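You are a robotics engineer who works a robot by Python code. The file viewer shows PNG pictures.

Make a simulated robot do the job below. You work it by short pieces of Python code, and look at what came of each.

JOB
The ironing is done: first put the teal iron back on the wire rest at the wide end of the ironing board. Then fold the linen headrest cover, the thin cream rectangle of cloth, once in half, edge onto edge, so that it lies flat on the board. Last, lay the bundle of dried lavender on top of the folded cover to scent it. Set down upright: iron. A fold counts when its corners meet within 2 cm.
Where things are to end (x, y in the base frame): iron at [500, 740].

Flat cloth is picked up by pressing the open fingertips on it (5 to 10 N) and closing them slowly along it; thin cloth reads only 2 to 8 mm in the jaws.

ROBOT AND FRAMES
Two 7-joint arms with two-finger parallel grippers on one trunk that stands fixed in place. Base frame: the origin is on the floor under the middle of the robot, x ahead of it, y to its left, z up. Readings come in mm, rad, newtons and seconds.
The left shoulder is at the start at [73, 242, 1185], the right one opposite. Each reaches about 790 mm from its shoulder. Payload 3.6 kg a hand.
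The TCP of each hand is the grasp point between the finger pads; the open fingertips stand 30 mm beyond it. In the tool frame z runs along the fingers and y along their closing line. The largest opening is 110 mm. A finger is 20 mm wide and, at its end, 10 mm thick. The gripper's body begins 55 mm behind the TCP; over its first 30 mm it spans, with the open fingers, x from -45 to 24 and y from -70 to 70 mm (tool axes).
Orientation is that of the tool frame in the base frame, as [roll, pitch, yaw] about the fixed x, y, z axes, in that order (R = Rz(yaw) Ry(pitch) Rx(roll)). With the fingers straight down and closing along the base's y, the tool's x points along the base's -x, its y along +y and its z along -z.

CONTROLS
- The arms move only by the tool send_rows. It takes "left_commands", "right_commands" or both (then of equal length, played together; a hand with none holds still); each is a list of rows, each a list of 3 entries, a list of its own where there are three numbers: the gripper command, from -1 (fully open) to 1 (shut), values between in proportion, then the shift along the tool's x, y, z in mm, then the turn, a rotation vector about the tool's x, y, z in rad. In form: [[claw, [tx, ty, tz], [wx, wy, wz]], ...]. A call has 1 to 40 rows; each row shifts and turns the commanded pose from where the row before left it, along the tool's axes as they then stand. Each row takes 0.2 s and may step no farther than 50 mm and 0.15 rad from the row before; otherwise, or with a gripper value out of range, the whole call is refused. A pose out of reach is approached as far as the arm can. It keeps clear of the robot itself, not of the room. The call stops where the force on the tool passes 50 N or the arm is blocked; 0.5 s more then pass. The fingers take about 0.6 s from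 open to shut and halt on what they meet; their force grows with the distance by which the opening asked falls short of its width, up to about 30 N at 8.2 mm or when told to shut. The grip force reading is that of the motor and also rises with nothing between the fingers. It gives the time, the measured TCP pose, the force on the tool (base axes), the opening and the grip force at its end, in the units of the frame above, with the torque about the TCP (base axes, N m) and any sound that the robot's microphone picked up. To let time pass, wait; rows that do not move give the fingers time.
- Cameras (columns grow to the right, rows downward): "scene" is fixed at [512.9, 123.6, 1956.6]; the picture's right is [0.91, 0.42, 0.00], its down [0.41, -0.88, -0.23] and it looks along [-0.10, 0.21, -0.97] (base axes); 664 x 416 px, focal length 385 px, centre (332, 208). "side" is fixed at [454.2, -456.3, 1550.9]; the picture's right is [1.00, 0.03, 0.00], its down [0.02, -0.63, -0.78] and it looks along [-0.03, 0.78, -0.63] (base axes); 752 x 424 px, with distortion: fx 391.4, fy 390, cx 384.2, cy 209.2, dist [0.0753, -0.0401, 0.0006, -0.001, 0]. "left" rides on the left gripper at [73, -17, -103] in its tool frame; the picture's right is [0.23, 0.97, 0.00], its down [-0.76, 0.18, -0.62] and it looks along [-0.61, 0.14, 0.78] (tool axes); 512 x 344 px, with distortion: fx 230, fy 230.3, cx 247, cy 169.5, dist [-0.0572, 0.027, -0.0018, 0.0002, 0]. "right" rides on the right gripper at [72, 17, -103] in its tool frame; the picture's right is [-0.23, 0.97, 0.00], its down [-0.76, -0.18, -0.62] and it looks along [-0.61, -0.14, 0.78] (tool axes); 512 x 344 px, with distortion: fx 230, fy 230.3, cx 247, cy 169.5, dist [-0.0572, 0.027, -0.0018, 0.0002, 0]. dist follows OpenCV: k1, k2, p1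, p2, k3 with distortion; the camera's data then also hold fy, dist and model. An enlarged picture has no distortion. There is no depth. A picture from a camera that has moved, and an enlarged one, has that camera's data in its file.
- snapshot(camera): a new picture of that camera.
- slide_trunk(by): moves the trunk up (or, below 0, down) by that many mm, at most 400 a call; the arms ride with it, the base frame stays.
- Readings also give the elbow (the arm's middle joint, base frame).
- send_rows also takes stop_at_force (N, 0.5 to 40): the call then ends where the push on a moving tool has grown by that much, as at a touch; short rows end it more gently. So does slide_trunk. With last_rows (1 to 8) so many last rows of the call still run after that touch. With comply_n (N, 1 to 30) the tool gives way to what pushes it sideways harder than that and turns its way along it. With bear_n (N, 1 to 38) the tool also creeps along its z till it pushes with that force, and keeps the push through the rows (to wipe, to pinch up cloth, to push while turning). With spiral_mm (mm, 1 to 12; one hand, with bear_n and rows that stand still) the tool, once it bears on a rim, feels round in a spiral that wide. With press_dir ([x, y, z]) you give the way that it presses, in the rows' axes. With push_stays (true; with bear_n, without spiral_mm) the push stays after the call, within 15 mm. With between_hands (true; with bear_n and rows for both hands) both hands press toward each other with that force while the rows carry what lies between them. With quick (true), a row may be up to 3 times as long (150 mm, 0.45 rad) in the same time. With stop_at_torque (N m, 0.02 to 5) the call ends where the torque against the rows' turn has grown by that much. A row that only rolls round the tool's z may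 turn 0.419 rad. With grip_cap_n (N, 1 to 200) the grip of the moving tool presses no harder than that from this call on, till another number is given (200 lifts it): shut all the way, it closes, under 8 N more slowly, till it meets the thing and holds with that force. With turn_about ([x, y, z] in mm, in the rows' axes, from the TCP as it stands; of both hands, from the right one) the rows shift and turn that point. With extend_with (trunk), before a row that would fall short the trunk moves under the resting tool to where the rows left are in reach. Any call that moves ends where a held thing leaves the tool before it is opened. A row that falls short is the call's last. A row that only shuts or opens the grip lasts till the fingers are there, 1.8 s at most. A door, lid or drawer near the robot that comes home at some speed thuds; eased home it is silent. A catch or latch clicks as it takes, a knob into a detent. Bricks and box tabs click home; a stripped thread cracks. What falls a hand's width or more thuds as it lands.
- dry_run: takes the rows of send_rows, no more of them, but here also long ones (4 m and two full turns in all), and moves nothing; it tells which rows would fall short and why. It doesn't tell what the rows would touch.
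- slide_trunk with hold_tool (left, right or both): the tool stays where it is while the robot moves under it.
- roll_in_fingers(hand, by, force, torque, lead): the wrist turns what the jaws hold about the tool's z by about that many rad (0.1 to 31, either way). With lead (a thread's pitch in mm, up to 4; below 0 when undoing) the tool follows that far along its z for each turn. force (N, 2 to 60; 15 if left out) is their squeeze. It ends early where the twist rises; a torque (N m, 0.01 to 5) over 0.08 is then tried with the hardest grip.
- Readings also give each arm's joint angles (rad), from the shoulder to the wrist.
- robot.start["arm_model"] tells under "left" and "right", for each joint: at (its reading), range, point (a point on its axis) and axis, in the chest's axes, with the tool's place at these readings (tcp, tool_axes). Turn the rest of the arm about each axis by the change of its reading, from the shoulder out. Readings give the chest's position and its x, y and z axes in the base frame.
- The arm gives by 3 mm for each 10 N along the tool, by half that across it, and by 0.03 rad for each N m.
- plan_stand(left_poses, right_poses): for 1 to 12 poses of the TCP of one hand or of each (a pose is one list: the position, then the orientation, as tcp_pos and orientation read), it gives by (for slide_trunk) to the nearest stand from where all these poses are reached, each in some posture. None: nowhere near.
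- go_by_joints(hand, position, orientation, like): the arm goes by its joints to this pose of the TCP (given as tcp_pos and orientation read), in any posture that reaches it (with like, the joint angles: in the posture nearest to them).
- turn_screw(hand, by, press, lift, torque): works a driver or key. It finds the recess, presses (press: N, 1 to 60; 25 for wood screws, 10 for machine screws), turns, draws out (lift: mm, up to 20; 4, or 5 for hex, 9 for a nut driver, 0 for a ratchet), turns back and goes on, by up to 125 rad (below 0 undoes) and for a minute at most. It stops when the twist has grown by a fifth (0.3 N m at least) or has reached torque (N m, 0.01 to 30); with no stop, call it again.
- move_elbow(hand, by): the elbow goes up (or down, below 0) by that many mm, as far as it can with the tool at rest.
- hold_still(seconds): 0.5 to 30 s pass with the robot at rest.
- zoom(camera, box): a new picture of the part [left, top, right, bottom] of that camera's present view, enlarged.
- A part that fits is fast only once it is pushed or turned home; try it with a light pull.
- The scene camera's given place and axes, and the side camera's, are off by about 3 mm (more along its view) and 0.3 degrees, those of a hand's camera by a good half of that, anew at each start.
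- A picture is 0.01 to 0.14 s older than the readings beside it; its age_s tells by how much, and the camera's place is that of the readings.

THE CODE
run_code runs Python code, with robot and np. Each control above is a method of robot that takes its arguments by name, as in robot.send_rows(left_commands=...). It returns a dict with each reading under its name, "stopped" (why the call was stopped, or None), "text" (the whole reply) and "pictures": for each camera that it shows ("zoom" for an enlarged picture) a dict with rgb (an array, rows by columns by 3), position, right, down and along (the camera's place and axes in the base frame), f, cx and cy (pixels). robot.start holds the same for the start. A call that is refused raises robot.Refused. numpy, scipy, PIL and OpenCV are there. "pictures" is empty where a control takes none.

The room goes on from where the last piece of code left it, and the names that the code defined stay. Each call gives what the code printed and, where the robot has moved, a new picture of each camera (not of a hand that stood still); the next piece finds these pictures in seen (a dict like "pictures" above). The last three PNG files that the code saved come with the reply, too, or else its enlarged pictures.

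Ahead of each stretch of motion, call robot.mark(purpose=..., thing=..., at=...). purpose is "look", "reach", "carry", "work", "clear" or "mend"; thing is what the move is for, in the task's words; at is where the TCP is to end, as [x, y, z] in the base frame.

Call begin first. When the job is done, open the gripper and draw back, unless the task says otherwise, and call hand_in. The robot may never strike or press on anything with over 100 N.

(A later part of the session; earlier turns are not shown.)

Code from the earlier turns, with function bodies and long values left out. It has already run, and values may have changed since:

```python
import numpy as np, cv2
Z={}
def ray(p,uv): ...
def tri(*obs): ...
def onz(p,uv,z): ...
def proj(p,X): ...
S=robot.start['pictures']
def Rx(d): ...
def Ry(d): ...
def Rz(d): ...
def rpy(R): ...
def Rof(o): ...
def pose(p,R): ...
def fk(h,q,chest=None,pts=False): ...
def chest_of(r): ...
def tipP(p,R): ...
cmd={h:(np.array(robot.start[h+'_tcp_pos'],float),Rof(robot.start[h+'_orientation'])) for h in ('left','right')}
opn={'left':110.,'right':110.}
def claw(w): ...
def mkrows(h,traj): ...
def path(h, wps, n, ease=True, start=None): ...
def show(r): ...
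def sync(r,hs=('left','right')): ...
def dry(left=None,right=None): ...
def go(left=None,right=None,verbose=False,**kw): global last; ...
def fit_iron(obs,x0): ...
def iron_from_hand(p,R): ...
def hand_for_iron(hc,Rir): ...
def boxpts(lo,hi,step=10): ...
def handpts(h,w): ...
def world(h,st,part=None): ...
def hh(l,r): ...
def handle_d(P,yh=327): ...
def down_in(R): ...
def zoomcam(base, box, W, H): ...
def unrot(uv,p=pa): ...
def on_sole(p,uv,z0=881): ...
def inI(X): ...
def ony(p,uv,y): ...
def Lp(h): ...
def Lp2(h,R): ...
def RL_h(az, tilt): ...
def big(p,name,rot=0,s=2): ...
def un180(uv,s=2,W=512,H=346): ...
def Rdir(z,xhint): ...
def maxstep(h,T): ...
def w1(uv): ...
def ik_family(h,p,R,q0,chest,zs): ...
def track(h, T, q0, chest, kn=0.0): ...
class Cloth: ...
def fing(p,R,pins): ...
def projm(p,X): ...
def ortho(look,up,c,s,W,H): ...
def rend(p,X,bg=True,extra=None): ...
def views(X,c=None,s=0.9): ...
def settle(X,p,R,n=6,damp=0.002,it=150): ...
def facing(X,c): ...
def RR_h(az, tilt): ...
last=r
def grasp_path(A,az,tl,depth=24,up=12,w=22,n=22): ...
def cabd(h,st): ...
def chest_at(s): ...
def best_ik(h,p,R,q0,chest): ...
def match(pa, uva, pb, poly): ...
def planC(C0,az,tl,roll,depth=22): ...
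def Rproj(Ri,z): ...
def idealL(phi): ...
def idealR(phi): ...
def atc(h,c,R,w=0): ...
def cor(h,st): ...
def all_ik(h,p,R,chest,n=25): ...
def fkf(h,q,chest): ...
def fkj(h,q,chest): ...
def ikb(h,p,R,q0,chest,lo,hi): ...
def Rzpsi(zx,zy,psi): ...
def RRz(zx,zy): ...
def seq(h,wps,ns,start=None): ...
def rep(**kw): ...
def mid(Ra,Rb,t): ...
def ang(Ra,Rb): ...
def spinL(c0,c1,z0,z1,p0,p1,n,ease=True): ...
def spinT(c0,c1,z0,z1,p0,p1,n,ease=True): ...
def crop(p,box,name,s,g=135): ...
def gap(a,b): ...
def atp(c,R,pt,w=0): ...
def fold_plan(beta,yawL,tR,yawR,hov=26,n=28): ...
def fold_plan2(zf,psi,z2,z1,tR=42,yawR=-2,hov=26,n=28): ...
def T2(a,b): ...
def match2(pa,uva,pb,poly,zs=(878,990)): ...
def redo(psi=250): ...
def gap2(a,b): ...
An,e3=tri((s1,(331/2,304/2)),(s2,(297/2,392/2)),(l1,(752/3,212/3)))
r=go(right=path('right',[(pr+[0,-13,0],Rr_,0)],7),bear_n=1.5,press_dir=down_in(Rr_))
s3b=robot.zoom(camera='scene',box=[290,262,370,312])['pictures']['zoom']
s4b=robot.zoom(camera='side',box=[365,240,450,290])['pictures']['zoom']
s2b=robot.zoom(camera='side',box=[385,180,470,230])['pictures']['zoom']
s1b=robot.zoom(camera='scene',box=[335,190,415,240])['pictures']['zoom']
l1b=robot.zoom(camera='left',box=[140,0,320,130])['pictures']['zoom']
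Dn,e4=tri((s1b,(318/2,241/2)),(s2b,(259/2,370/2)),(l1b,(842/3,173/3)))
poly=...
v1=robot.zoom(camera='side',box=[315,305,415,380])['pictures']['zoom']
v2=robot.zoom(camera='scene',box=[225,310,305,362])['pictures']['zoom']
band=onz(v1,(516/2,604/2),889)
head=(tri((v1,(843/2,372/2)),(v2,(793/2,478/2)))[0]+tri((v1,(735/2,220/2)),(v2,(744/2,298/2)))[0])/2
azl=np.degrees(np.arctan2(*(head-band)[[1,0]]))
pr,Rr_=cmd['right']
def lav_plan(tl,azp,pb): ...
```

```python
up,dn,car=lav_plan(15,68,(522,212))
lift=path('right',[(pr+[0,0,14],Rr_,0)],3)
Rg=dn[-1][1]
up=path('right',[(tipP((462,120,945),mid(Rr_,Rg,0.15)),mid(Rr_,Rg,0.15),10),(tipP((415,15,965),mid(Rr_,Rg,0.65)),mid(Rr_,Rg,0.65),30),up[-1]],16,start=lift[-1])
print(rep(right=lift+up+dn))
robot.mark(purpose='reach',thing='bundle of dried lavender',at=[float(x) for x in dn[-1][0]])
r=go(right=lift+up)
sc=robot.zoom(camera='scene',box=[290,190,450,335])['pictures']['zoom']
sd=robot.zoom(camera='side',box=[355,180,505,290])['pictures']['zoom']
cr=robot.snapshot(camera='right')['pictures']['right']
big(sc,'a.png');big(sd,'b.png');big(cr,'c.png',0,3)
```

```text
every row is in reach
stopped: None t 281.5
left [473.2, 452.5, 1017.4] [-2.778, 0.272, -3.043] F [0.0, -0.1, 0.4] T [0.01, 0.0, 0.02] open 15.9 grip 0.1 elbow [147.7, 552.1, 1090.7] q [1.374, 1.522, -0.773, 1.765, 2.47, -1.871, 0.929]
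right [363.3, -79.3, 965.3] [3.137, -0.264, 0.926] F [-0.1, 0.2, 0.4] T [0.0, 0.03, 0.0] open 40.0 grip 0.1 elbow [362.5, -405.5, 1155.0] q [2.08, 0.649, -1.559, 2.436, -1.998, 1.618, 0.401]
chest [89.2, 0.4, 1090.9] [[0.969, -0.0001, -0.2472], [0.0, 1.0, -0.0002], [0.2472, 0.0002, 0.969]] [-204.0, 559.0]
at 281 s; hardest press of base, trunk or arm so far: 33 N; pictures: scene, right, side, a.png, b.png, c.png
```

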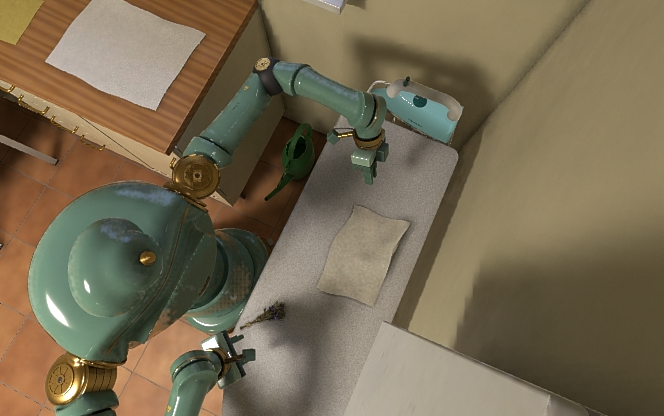

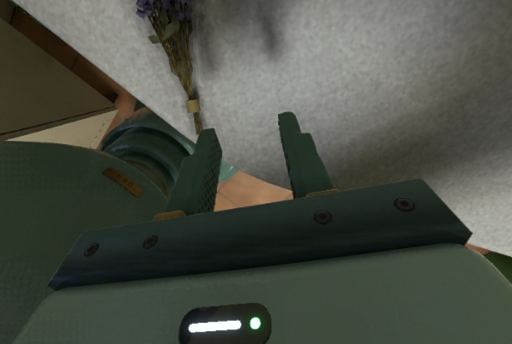

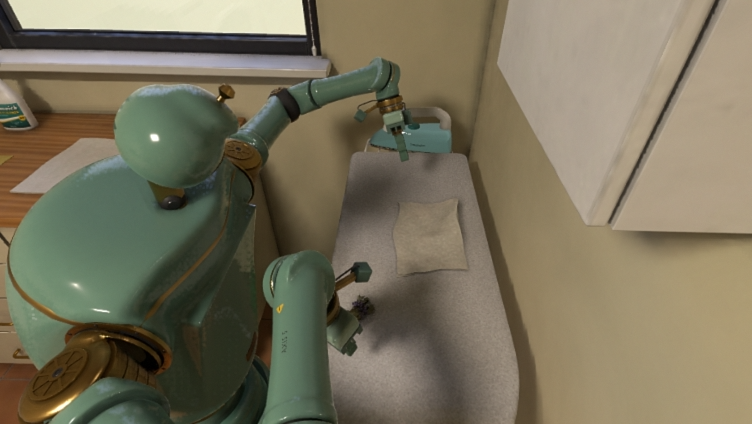

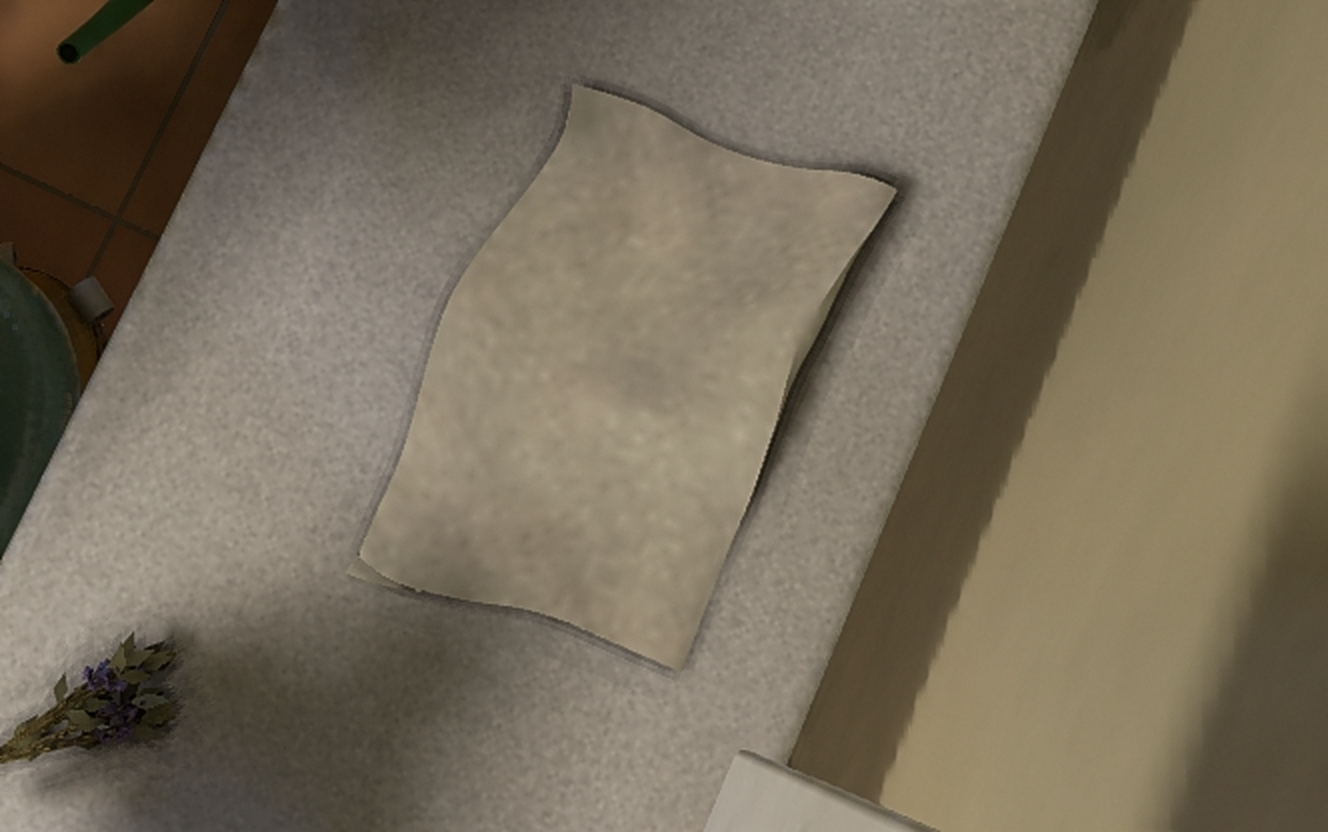

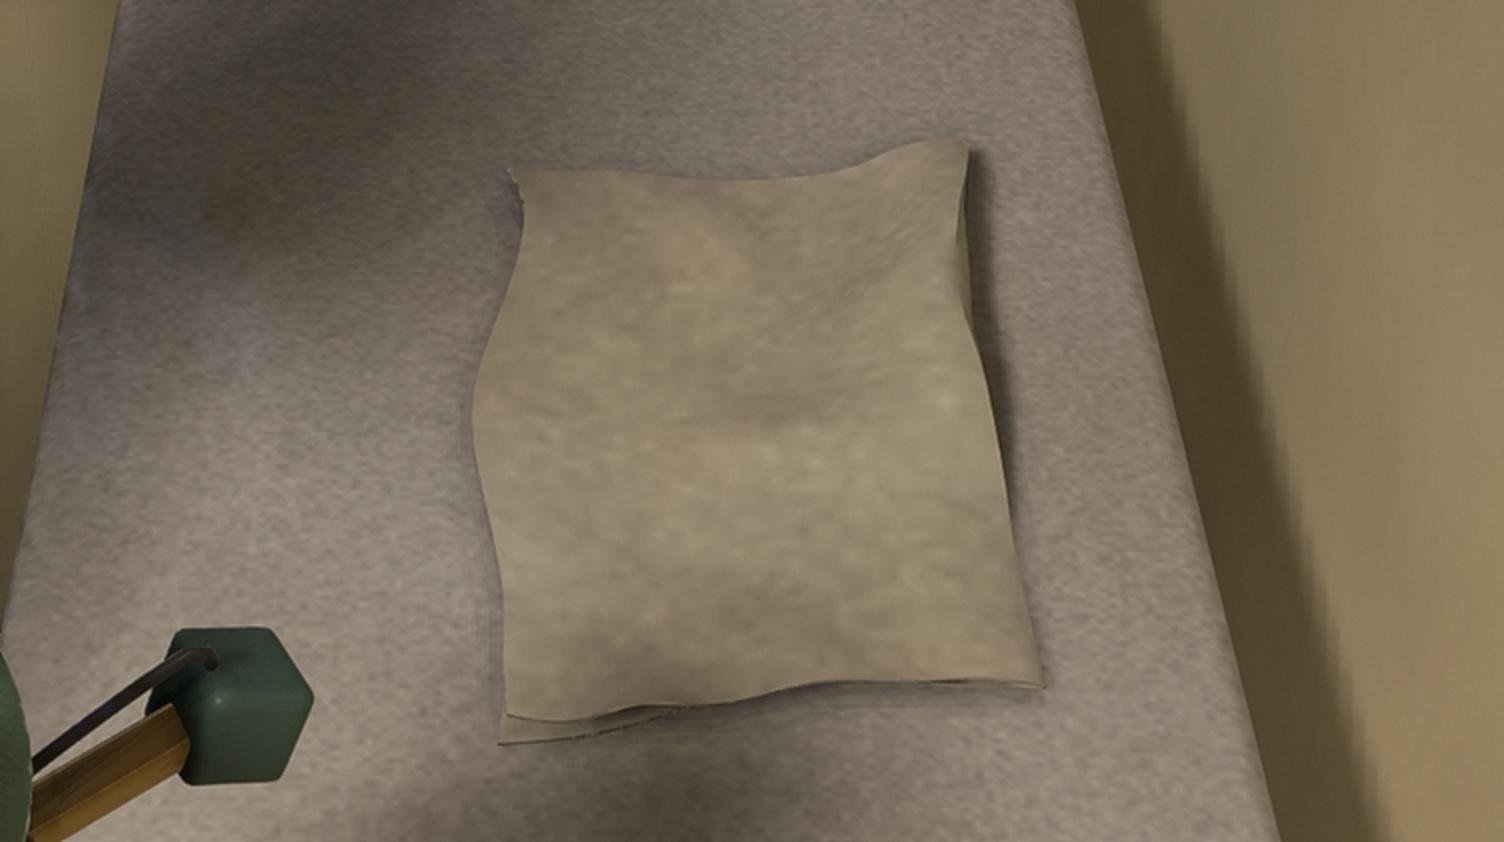

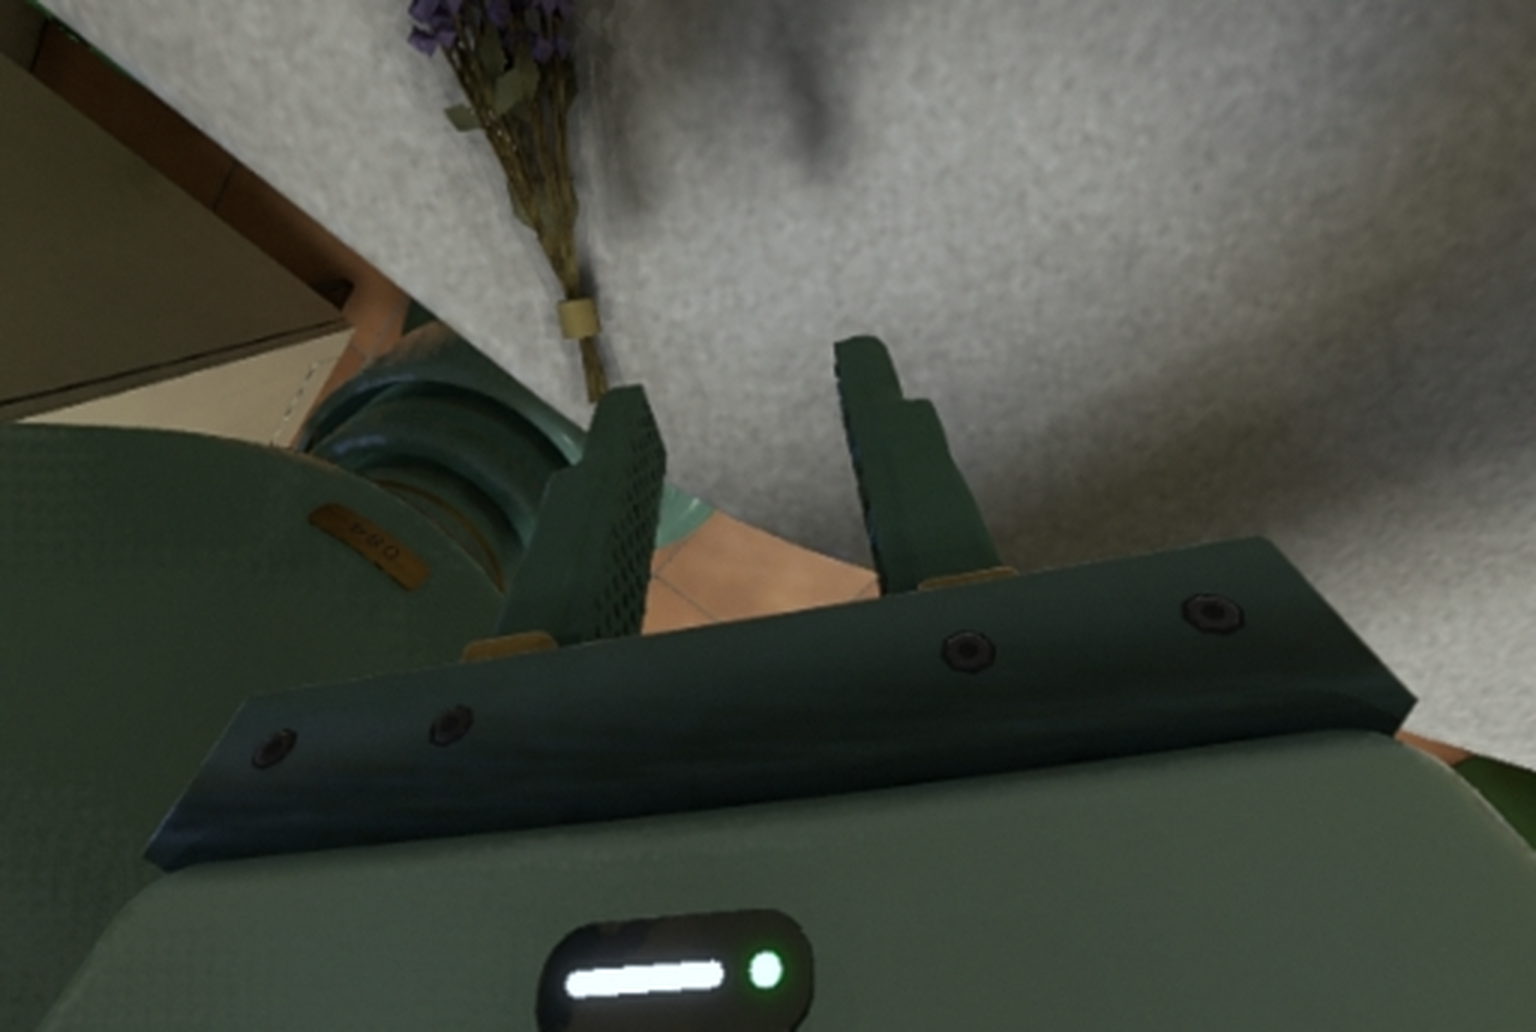

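```python
print([l for l in r['text'].split('\n') if 'sound' in l.lower() or 'stop' in l.lower() or 'press' in l.lower() or 'heard' in l.lower()])
print('D',T2((572,84),(511,169)),'C',T2((358,555),(507,714)),'B',T2((349,574),(498,744)))
v2=robot.zoom(camera='scene',box=[225,288,305,340])['pictures']['zoom']
v3=robot.zoom(camera='right',box=[90,0,300,145])['pictures']['zoom']
big(v2,'a.png');big(v3,'b.png',0,3)
lo_=[world('right',a)[:,2].min() for a in lift+up];print(np.round(lo_))
```

```text
['hardest press of base, trunk or arm so far: 33 N', 'stops so far: 1']
D (array([462. , 389.1, 890.7]), array([1.9, 1.9])) C (array([462.5, 137. , 884.3]), array([1.9, 1.9])) B (array([461.1, 127.3, 881.9]), array([0.8, 0.8]))
[884. 891. 894. 901. 910. 921. 931. 937. 943. 948. 952. 955. 956. 954. 950. 946. 941. 937. 933.]
at 281 s; hardest press of base, trunk or arm so far: 33 N; pictures: a.png, b.png
```

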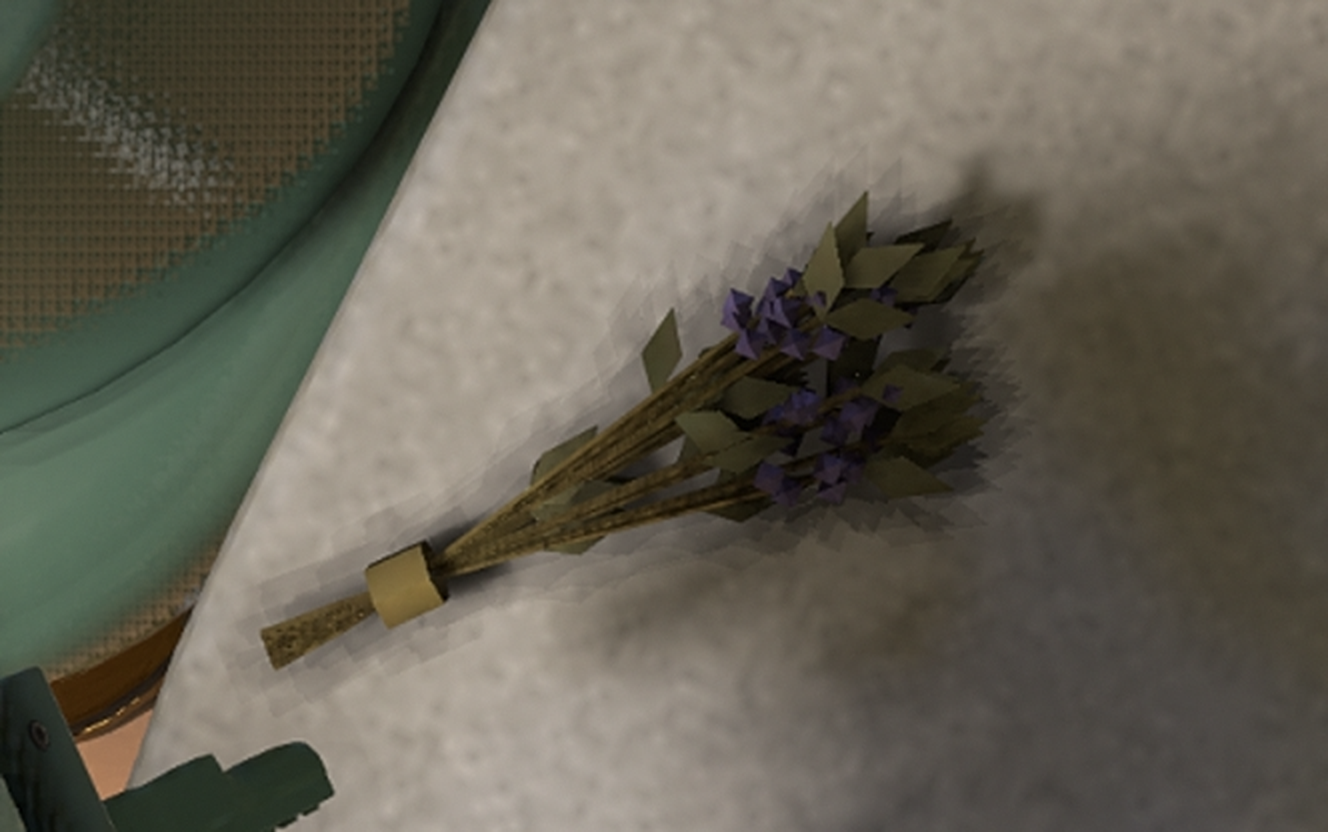

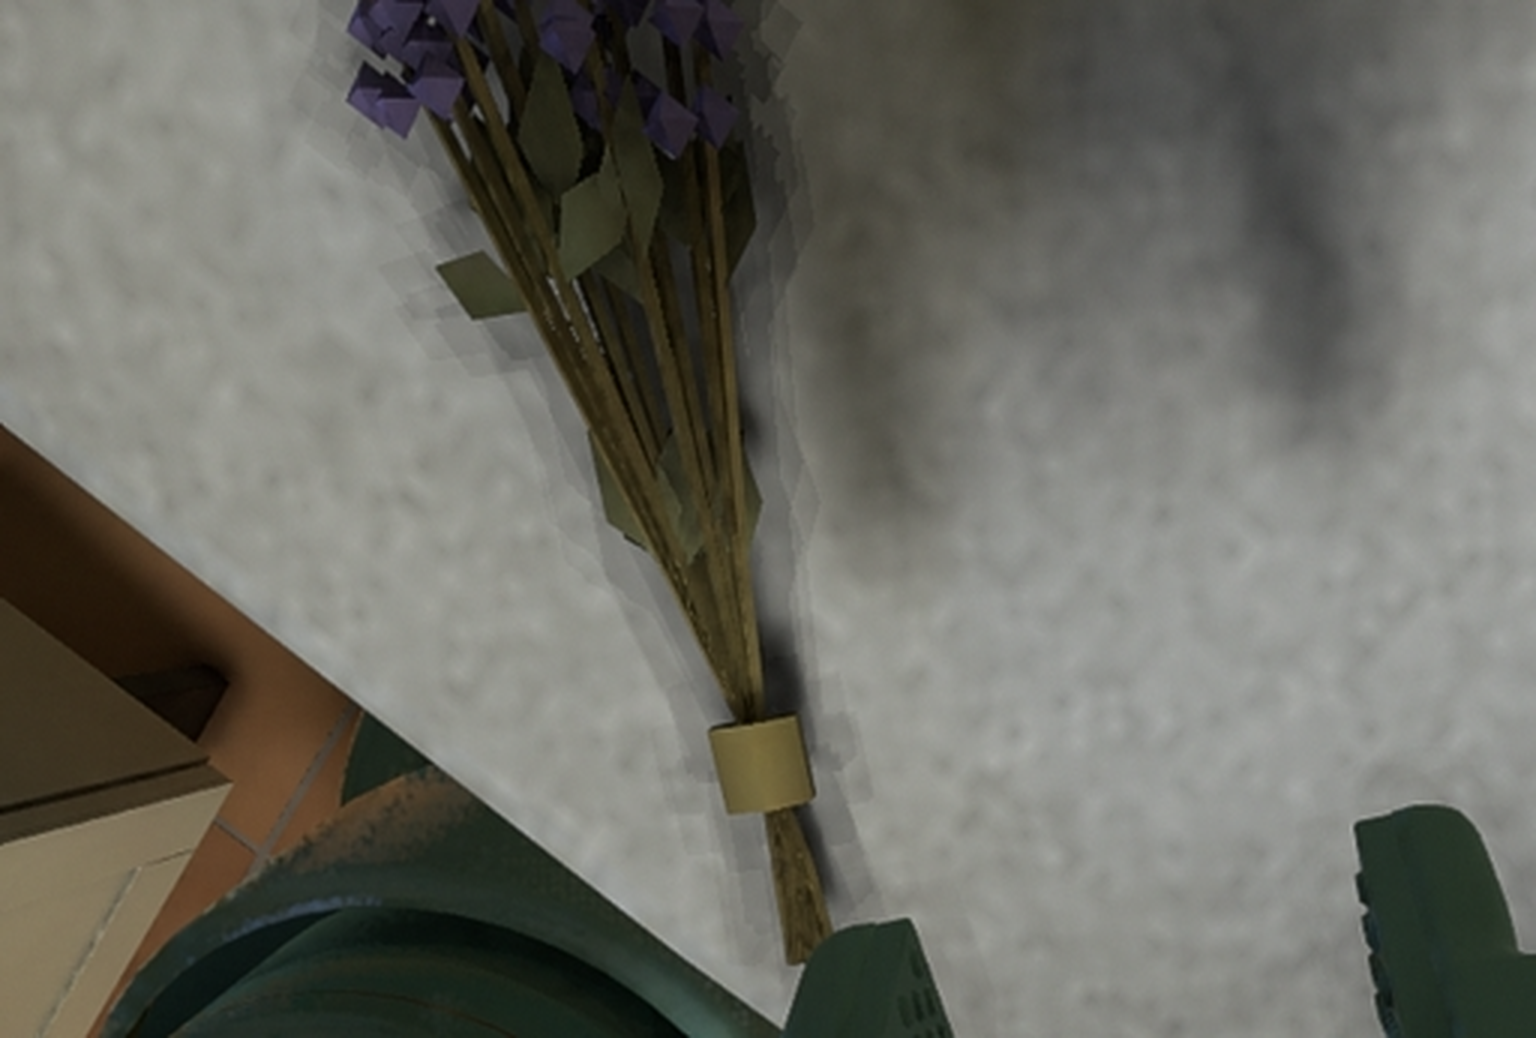

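```python
band2,e=tri((v2,(406/2,585/2)),(v3,(762/3,765/3)));print(band2,e)
tail2,e=tri((v2,(268/2,649/2)),(v3,(807/3,962/3)));print(tail2,e)
f1=tri((v2,(785/2,488/2)),(v3,(712/3,118/3)))[0];f2=tri((v2,(738/2,311/2)),(v3,(378/3,98/3)))[0];print(f1,f2)
bnd=onz(v3,(762/3,765/3),band2[2]);print(bnd)
azl=np.degrees(np.arctan2(*((f1+f2)/2-band2)[[1,0]]));print(azl)
band=(bnd+band2)/2
res2=[]
for tl,azp,pb in ((15,68,(522,212)),(12,68,(520,208))):
    Rg=RR_h(azl,tl);Rp=RR_h(azp,tl);tipg=np.array([band[0],band[1],886.])
    dn=path('right',[(tipP(tipg+[1,-3,32],Rg),Rg,40),(tipP(tipg,Rg),Rg,40)],10)
    tipp=np.array([pb[0],pb[1],892.])
    car=path('right',[(tipP(tipg+[5,8,45],Rg),Rg,0),(tipP((tipg+tipp)/2+[0,0,70],mid(Rg,Rp,0.5)),mid(Rg,Rp,0.5),0),(tipP(tipp+[0,-6,35],Rp),Rp,0),(tipP(tipp,Rp),Rp,0)],18,start=dn[-1])
    t=rep(right=dn+car);print(tl,t);res2.append((dn,t))
    print([int(world('right',a,1)[:,2].min()) for a in dn],[np.round(a[1].T@(band-a[0]),0).tolist() for a in dn[3:]])
```

```text
[337.1 -29.  872.3] [1.2 1.2]
[319.5 -48.5 870.2] [0.3 0.3]
[391.2  12.2 886.4] [371.8  35.8 895.9]
[338.2 -28.5 872.3]
50.04990576722711
15 every row is in reach
[933, 932, 930, 926, 921, 915, 907, 897, 888, 883] [[-9.0, -15.0, 86.0], [-10.0, -7.0, 80.0], [-10.0, -3.0, 74.0], [-9.0, -1.0, 66.0], [-7.0, -0.0, 57.0], [-5.0, -0.0, 49.0], [-4.0, 0.0, 43.0]]
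12 every row is in reach
[933, 932, 930, 926, 921, 915, 907, 897, 889, 883] [[-8.0, -15.0, 86.0], [-8.0, -7.0, 81.0], [-8.0, -3.0, 75.0], [-7.0, -1.0, 67.0], [-5.0, -0.0, 57.0], [-4.0, -0.0, 49.0], [-3.0, 0.0, 43.0]]
at 281 s; hardest press of base, trunk or arm so far: 33 N; pictures: scene, side
```

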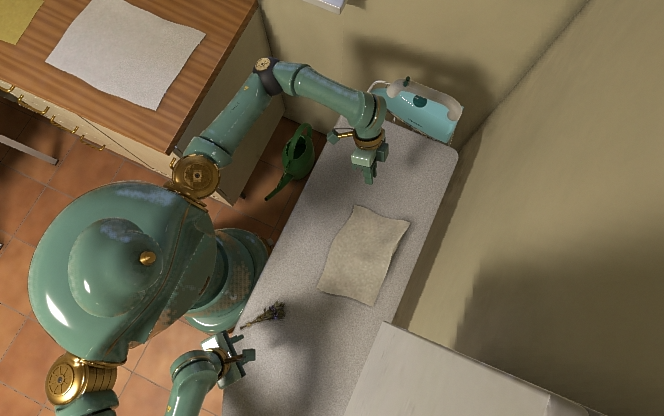

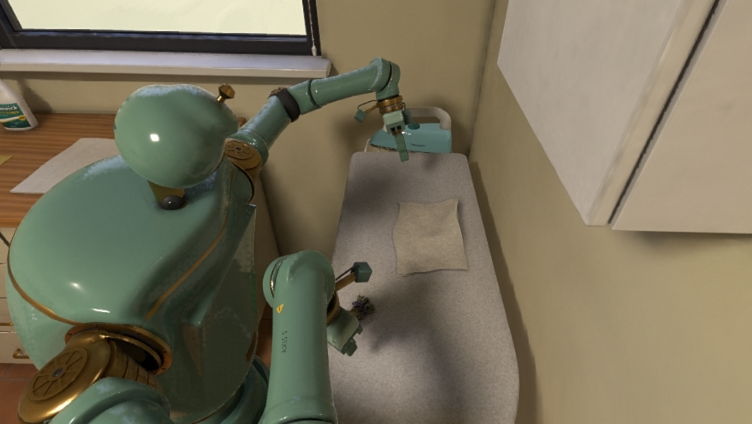

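```python
v1=robot.zoom(camera='side',box=[320,275,420,350])['pictures']['zoom'];big(v1,'a.png')
for z in (888,):print(onz(v3,(762/3,765/3),z),onz(v2,(406/2,585/2),z))
for z in (886,895,904):print(z,proj(v1,onz(v2,(738/2,311/2),z))*2,proj(v1,onz(v2,(867/2,191/2),z))*2)
```

```text
[342.9 -30.5 888. ] [338.6 -27.4 888. ]
886 [530.8 387.7] [604.3 270.3]
895 [535.2 353.6] [608.4 237.4]
904 [539.7 319.1] [612.7 203.9]
at 281 s; hardest press of base, trunk or arm so far: 33 N; pictures: a.png
```

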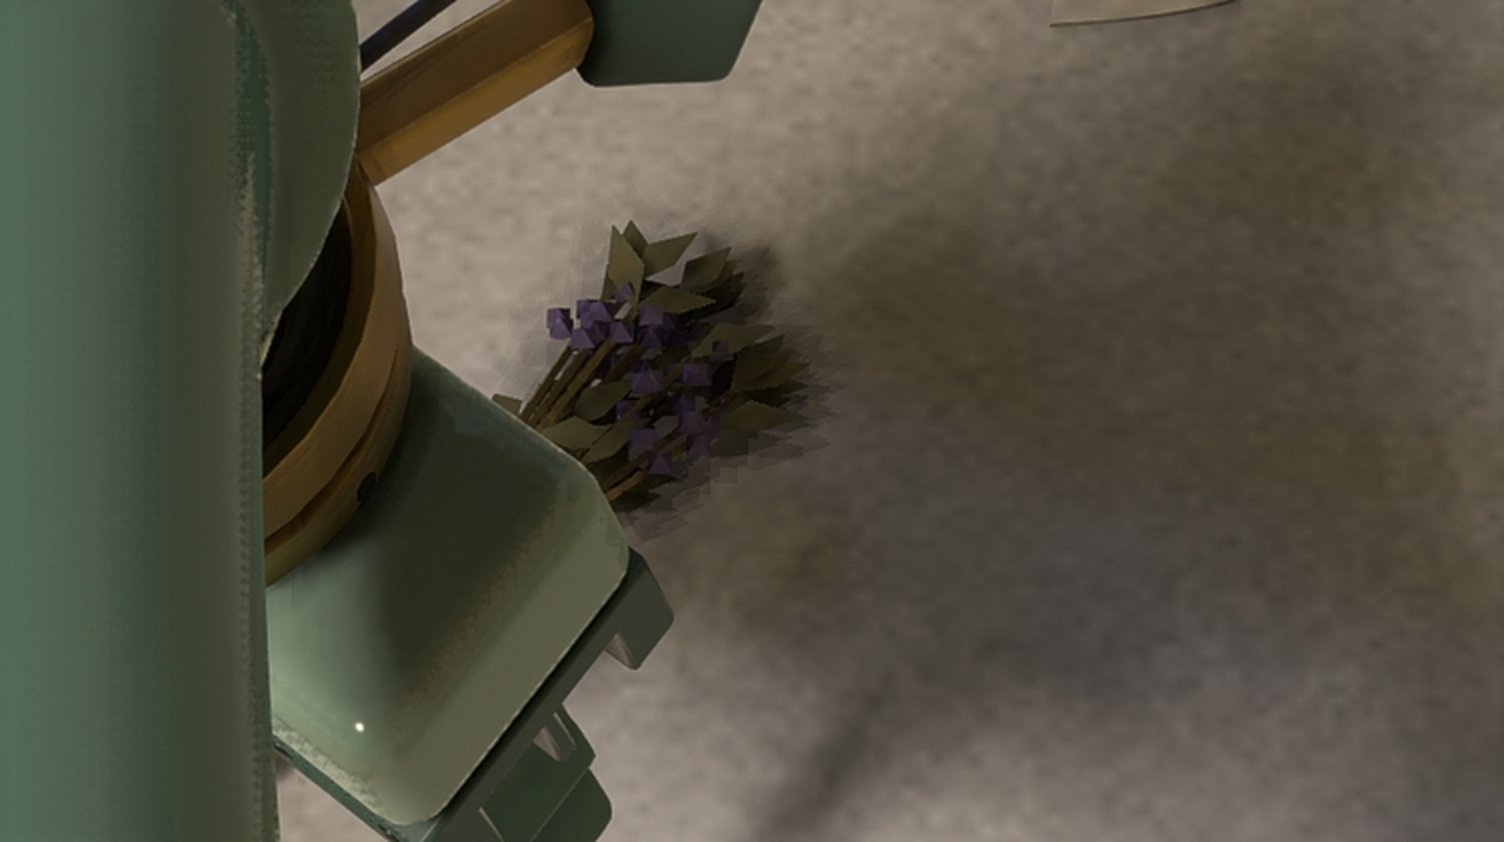

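```python
print(cmd['right'],opn)
pr=robot.snapshot(camera='right')['pictures']['right']
from PIL import Image
Image.fromarray(pr['rgb']).resize((1024,688),Image.LANCZOS).save('r.png')
z1=robot.zoom(camera='scene',box=[260,220,400,345])['pictures']['zoom']
Image.fromarray(z1['rgb']).save('s.png')
z2=robot.zoom(camera='side',box=[290,200,450,330])['pictures']['zoom']
Image.fromarray(z2['rgb']).save('d.png')
```

```text
(array([364.7, -79.4, 965. ]), array([[ 0.6,  0.8,  0.2],
       [ 0.8, -0.6,  0.2],
       [ 0.3,  0. , -1. ]])) {'left': 16.0, 'right': 40.0}
at 281 s; hardest press of base, trunk or arm so far: 33 N; pictures: r.png, s.png, d.png
```

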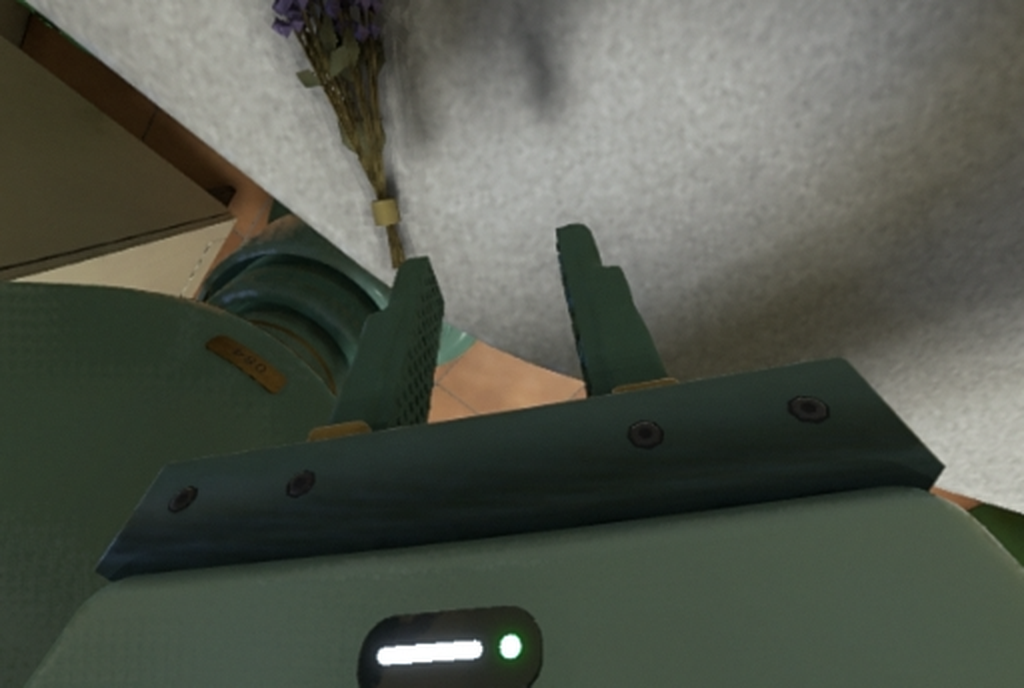

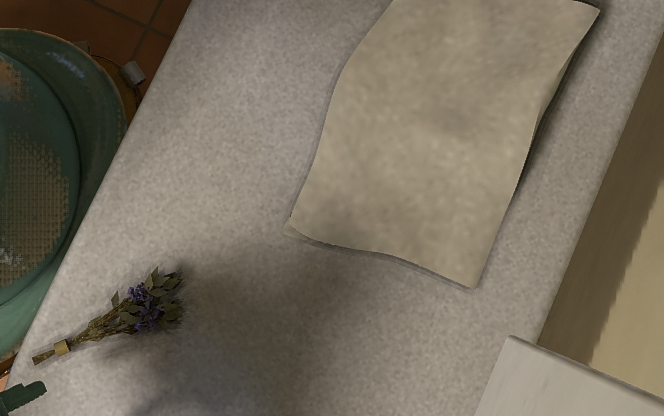

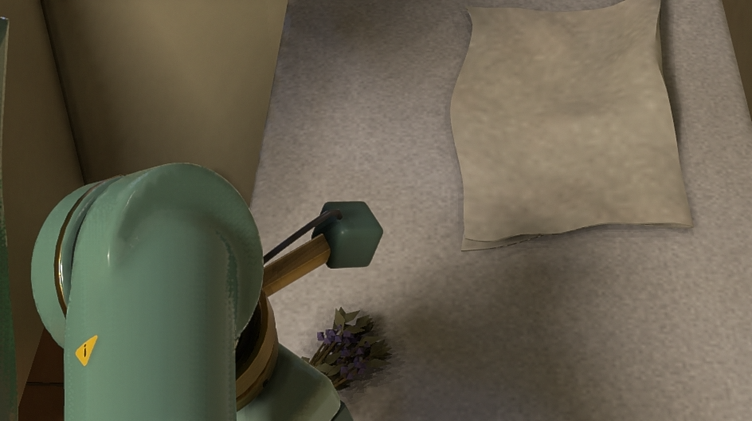

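```python
np.set_printoptions(precision=1,suppress=True)
for z in (884,888,892,896):
    print(z,onz(pr,(193,106),z),onz(z1,(62,347),z), 'tail',onz(pr,(199,131),z),onz(z1,(34,361),z),'head',onz(z1,(170,295),z))
print(tri((pr,(193,106)),(z1,(62,347))))
band=np.array([342,-29.5,888.])
Rg=RR_h(51,15);tipg=np.array([343.,-28.5,886])
T=path('right',[(tipP(tipg+[1,-3,32],Rg),Rg,40),(tipP(tipg,Rg),Rg,40)],10)
print(rep(right=T))
for t in T: print(t[0]+30*t[1][:,2])
print(last['right_tcp_pos'],last['right_orientation'])
```

```text
884 [341.9 -30.  884. ] [337.5 -27.3 884. ] tail [327.5 -46.8 884. ] [322.1 -46.1 884. ] head [398.5  45.1 884. ]
888 [343.1 -30.5 888. ] [338.2 -26.7 888. ] tail [329. -47. 888.] [322.8 -45.5 888. ] head [398.9  45.4 888. ]
892 [344.3 -31.  892. ] [338.8 -26.1 892. ] tail [330.5 -47.2 892. ] [323.5 -44.9 892. ] head [399.3  45.7 892. ]
896 [345.5 -31.5 896. ] [339.5 -25.6 896. ] tail [331.9 -47.4 896. ] [324.2 -44.2 896. ] head [399.7  46.  896. ]
(array([336.3, -28.7, 869.4]), array([1.3, 1.3]))
every row is in reach
[366.1 -68.  935.8]
[361.2 -60.1 934.9]
[355.4 -50.7 932.6]
[349.7 -41.6 928.6]
[345.6 -34.6 923.2]
[343.9 -31.3 917.2]
[343.4 -29.8 909. ]
[343.1 -28.9 899.5]
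[343.  -28.6 891.3]
[343.  -28.5 886. ]
[363.3, -79.3, 965.3] [3.137, -0.264, 0.926]
at 281 s; hardest press of base, trunk or arm so far: 33 N; pictures: scene, side
```

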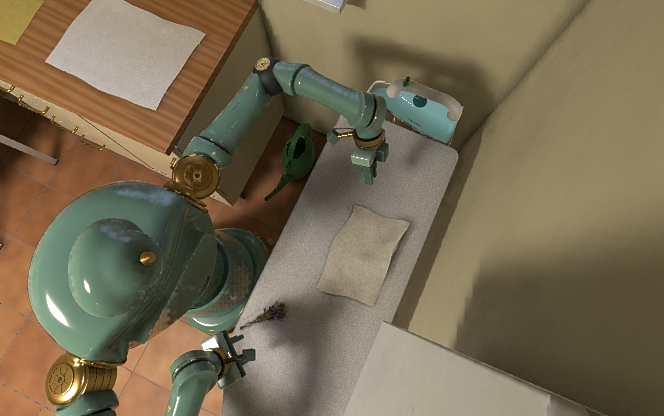

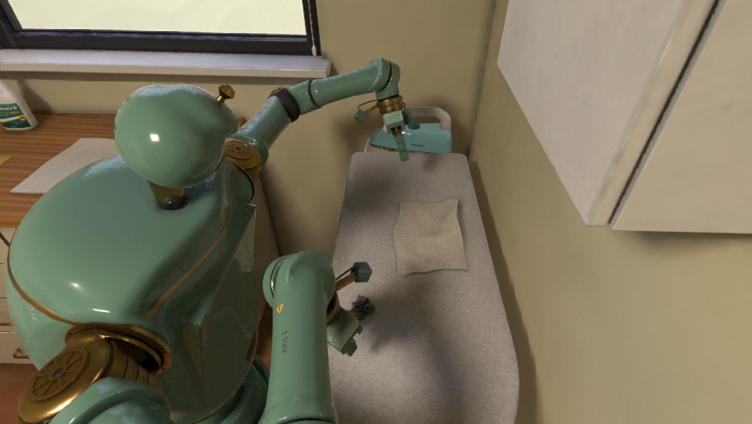

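```python
ax=np.array([np.cos(np.radians(51)),np.sin(np.radians(51)),0])
tipg=np.array([342.,-29.5,885.5])+4*ax
robot.mark(purpose='reach',thing='bundle of dried lavender',at=[float(v) for v in tipP(tipg,Rg)])
T=path('right',[(tipP(tipg+[4,-9,42],Rg),Rg,40),(tipP(tipg+[0,0,22],Rg),Rg,40)],6)
r=go(right=T)
pr=robot.snapshot(camera='right')['pictures']['right']
big(pr,'r.png')
print(proj(pr,band)*2, proj(pr,tipg)*2)
```

```text
stopped: None t 282.9
left [473.3, 452.5, 1017.3] [-2.778, 0.272, -3.043] F [0.1, 1.3, -0.9] T [0.0, -0.01, 0.0] open 15.9 grip 0.2 elbow [147.7, 552.1, 1090.7] q [1.374, 1.522, -0.773, 1.765, 2.47, -1.871, 0.929]
right [339.0, -34.3, 937.0] [3.136, -0.263, 0.897] F [0.3, 0.7, 0.0] T [0.0, 0.03, -0.03] open 40.0 grip 0.1 elbow [398.3, -342.6, 1146.9] q [2.025, 0.429, -1.597, 2.435, -2.131, 1.621, 0.653]
chest [89.3, 0.4, 1090.9] [[0.9689, -0.0001, -0.2473], [0.0, 1.0, -0.0002], [0.2473, 0.0002, 0.9689]] [-204.0, 559.0]
[500.6 256. ] [498.7 244. ]
at 283 s; hardest press of base, trunk or arm so far: 33 N; pictures: scene, right, side, r.png
```

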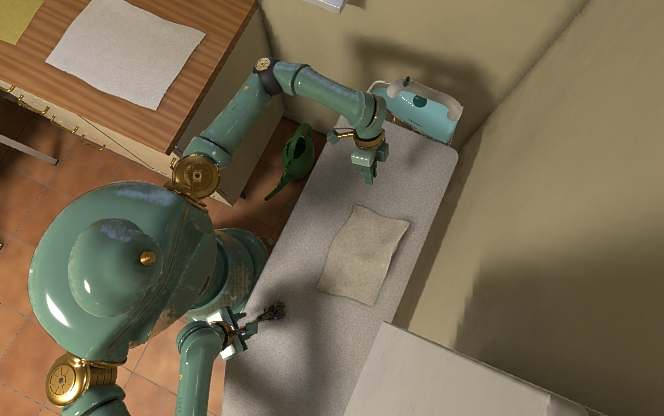

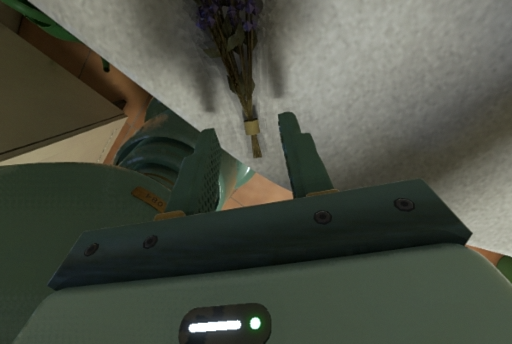

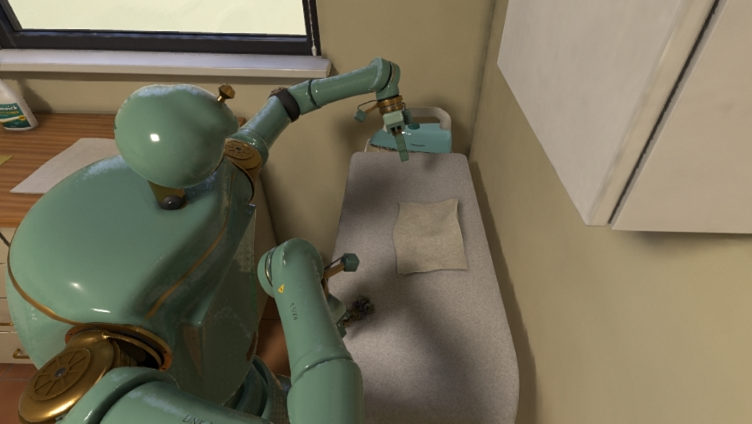

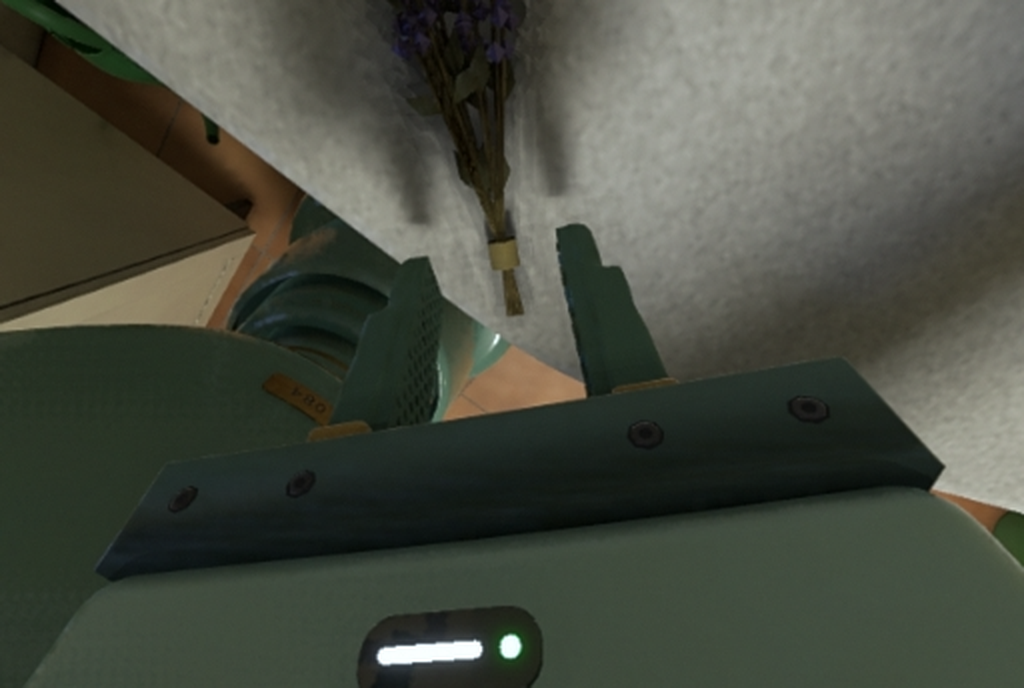

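```python
T=path('right',[(tipP(tipg,Rg),Rg,40)],4)
r=go(right=T,stop_at_force=4)
p=cmd['right'][0]
if not r['stopped']:
    r=go(right=[(p,Rg,0)],grip_cap_n=10)
    r=go(right=[(p,Rg,0)]*2)
pr=robot.snapshot(camera='right')['pictures']['right']
big(pr,'r.png')
```

```text
stopped: None t 284.2
left [473.1, 452.5, 1017.4] [-2.778, 0.272, -3.043] F [0.7, 0.3, -0.2] T [0.0, 0.01, -0.01] open 15.9 grip 0.1 elbow [147.7, 552.1, 1090.7] q [1.374, 1.522, -0.773, 1.765, 2.47, -1.871, 0.929]
right [338.5, -33.7, 915.6] [3.136, -0.264, 0.889] F [-0.6, 0.4, 0.2] T [0.0, -0.02, -0.05] open 40.0 grip 0.1 elbow [399.3, -345.0, 1130.9] q [1.984, 0.422, -1.653, 2.443, -2.208, 1.6, 0.689]
chest [89.2, 0.4, 1090.9] [[0.969, -0.0001, -0.2472], [0.0, 1.0, -0.0002], [0.2472, 0.0002, 0.969]] [-204.0, 559.0]
stopped: None t 286.4
left [473.1, 452.6, 1017.4] [-2.778, 0.272, -3.043] F [0.8, 0.1, 0.1] T [-0.02, -0.01, 0.02] open 15.9 grip 0.1 elbow [147.7, 552.1, 1090.7] q [1.374, 1.522, -0.773, 1.765, 2.47, -1.871, 0.929]
right [338.4, -33.4, 915.6] [3.138, -0.264, 0.889] F [0.6, 0.4, 1.7] T [0.03, -0.03, -0.03] open 20.1 grip 7.9 elbow [399.3, -345.0, 1130.9] q [1.983, 0.422, -1.651, 2.442, -2.206, 1.602, 0.688]
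chest [89.2, 0.4, 1091.0] [[0.969, 0.0, -0.2472], [0.0, 1.0, -0.0002], [0.2472, 0.0002, 0.969]] [-204.0, 559.0]
stopped: None t 286.8
left [473.1, 452.6, 1017.4] [-2.778, 0.272, -3.043] F [-0.6, 0.4, -0.8] T [0.01, -0.03, -0.04] open 15.9 grip 0.1 elbow [147.7, 552.1, 1090.7] q [1.374, 1.522, -0.773, 1.765, 2.47, -1.871, 0.929]
right [338.3, -33.4, 915.6] [3.138, -0.264, 0.889] F [1.0, 0.5, 1.3] T [0.03, -0.05, 0.01] open 20.1 grip 7.9 elbow [399.3, -345.0, 1130.9] q [1.983, 0.422, -1.651, 2.442, -2.206, 1.602, 0.688]
chest [89.2, 0.5, 1091.0] [[0.969, 0.0, -0.2472], [0.0, 1.0, -0.0002], [0.2472, 0.0002, 0.969]] [-204.0, 559.0]
at 287 s; hardest press of base, trunk or arm so far: 33 N; pictures: scene, right, side, r.png
```

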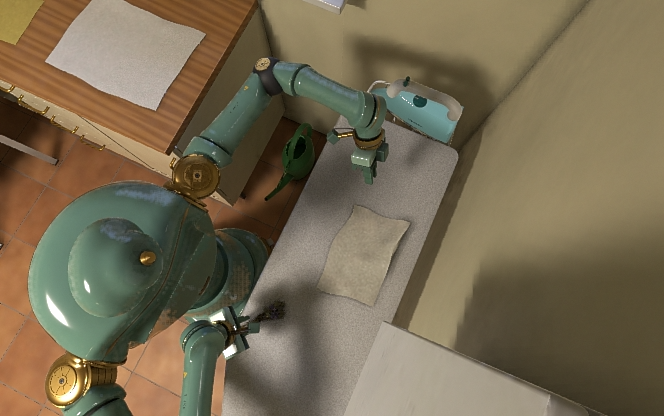

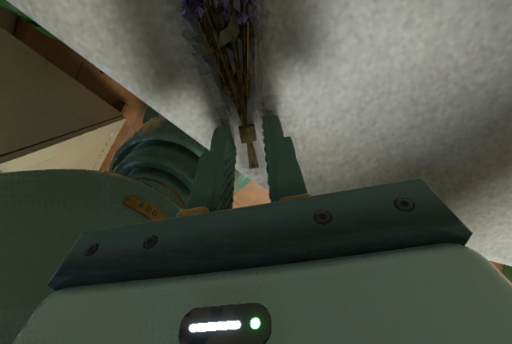

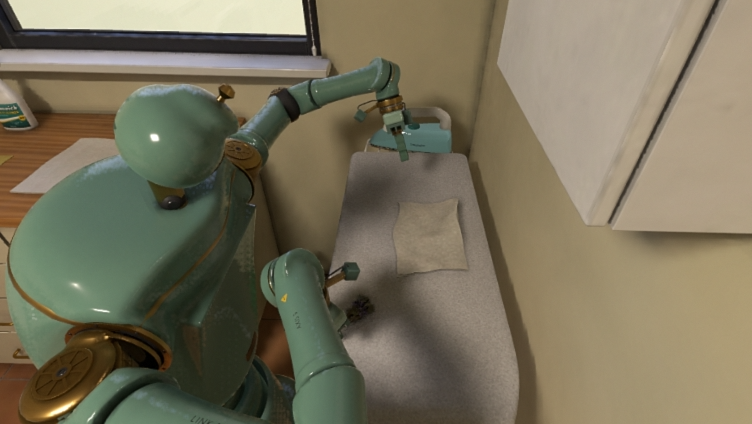

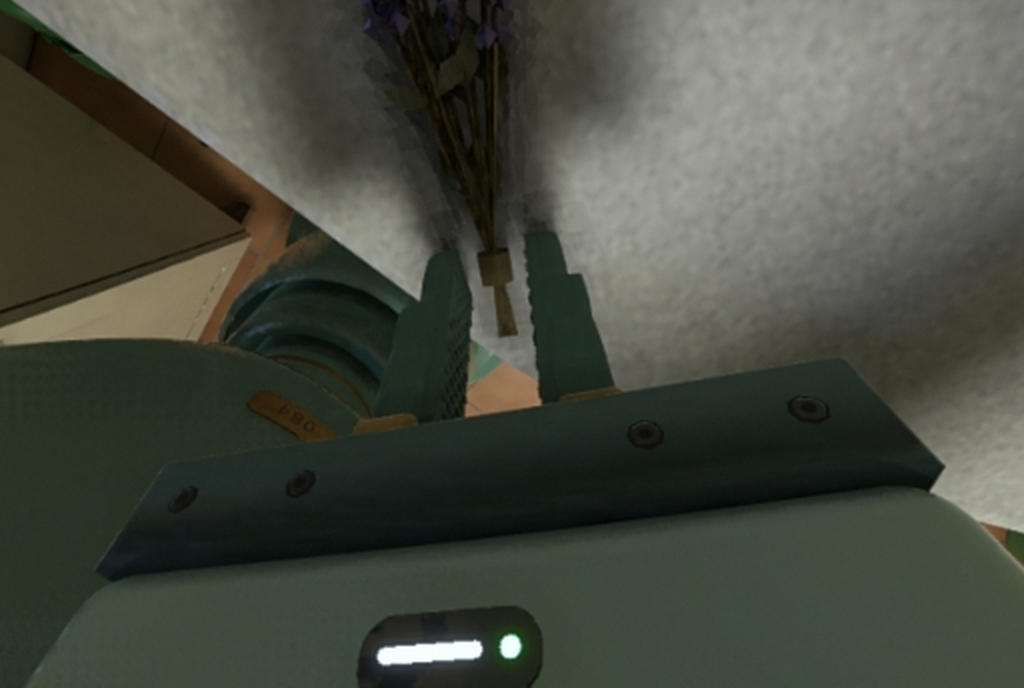

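```python
z=robot.zoom(camera='right',box=[150,0,350,200])['pictures']['zoom']
im=z['rgb'].astype(float);im=(np.clip(im/ np.percentile(im,99),0,1)**0.7*255).astype(np.uint8)
Image.fromarray(im).resize((im.shape[1]*2,im.shape[0]*2),Image.LANCZOS).save('z.png')
Rp=RR_h(68,15);tipp=np.array([522.,212,892])
car=path('right',[(tipP(tipg+[5,8,45],Rg),Rg,0),(tipP((tipg+tipp)/2+[0,0,70],mid(Rg,Rp,.5)),mid(Rg,Rp,.5),0),(tipP(tipp+[0,-6,35],Rp),Rp,0),(tipP(tipp,Rp),Rp,0)],18)
print(rep(right=car))
for t in car: print(t[0]+30*t[1][:,2])
```

```text
every row is in reach
[344.8 -25.8 896.3]
[345.9 -24.  911.2]
[348.2 -20.4 926.1]
[352.  -14.6 934.5]
[360.6  -2.5 941.7]
[374.6  16.2 948.3]
[392.8  40.1 953.7]
[412.8  66.2 957.3]
[431.7  90.8 958.7]
[450.8 114.5 957.7]
[472.6 140.1 954.3]
[493.  164.1 949.1]
[508.9 183.8 942.5]
[518.6 197.6 935.2]
[522.  205.4 927.9]
[522.  209.1 916.9]
[522.  211.2 902.7]
[522. 212. 892.]
at 287 s; hardest press of base, trunk or arm so far: 33 N; pictures: scene, side, z.png
```

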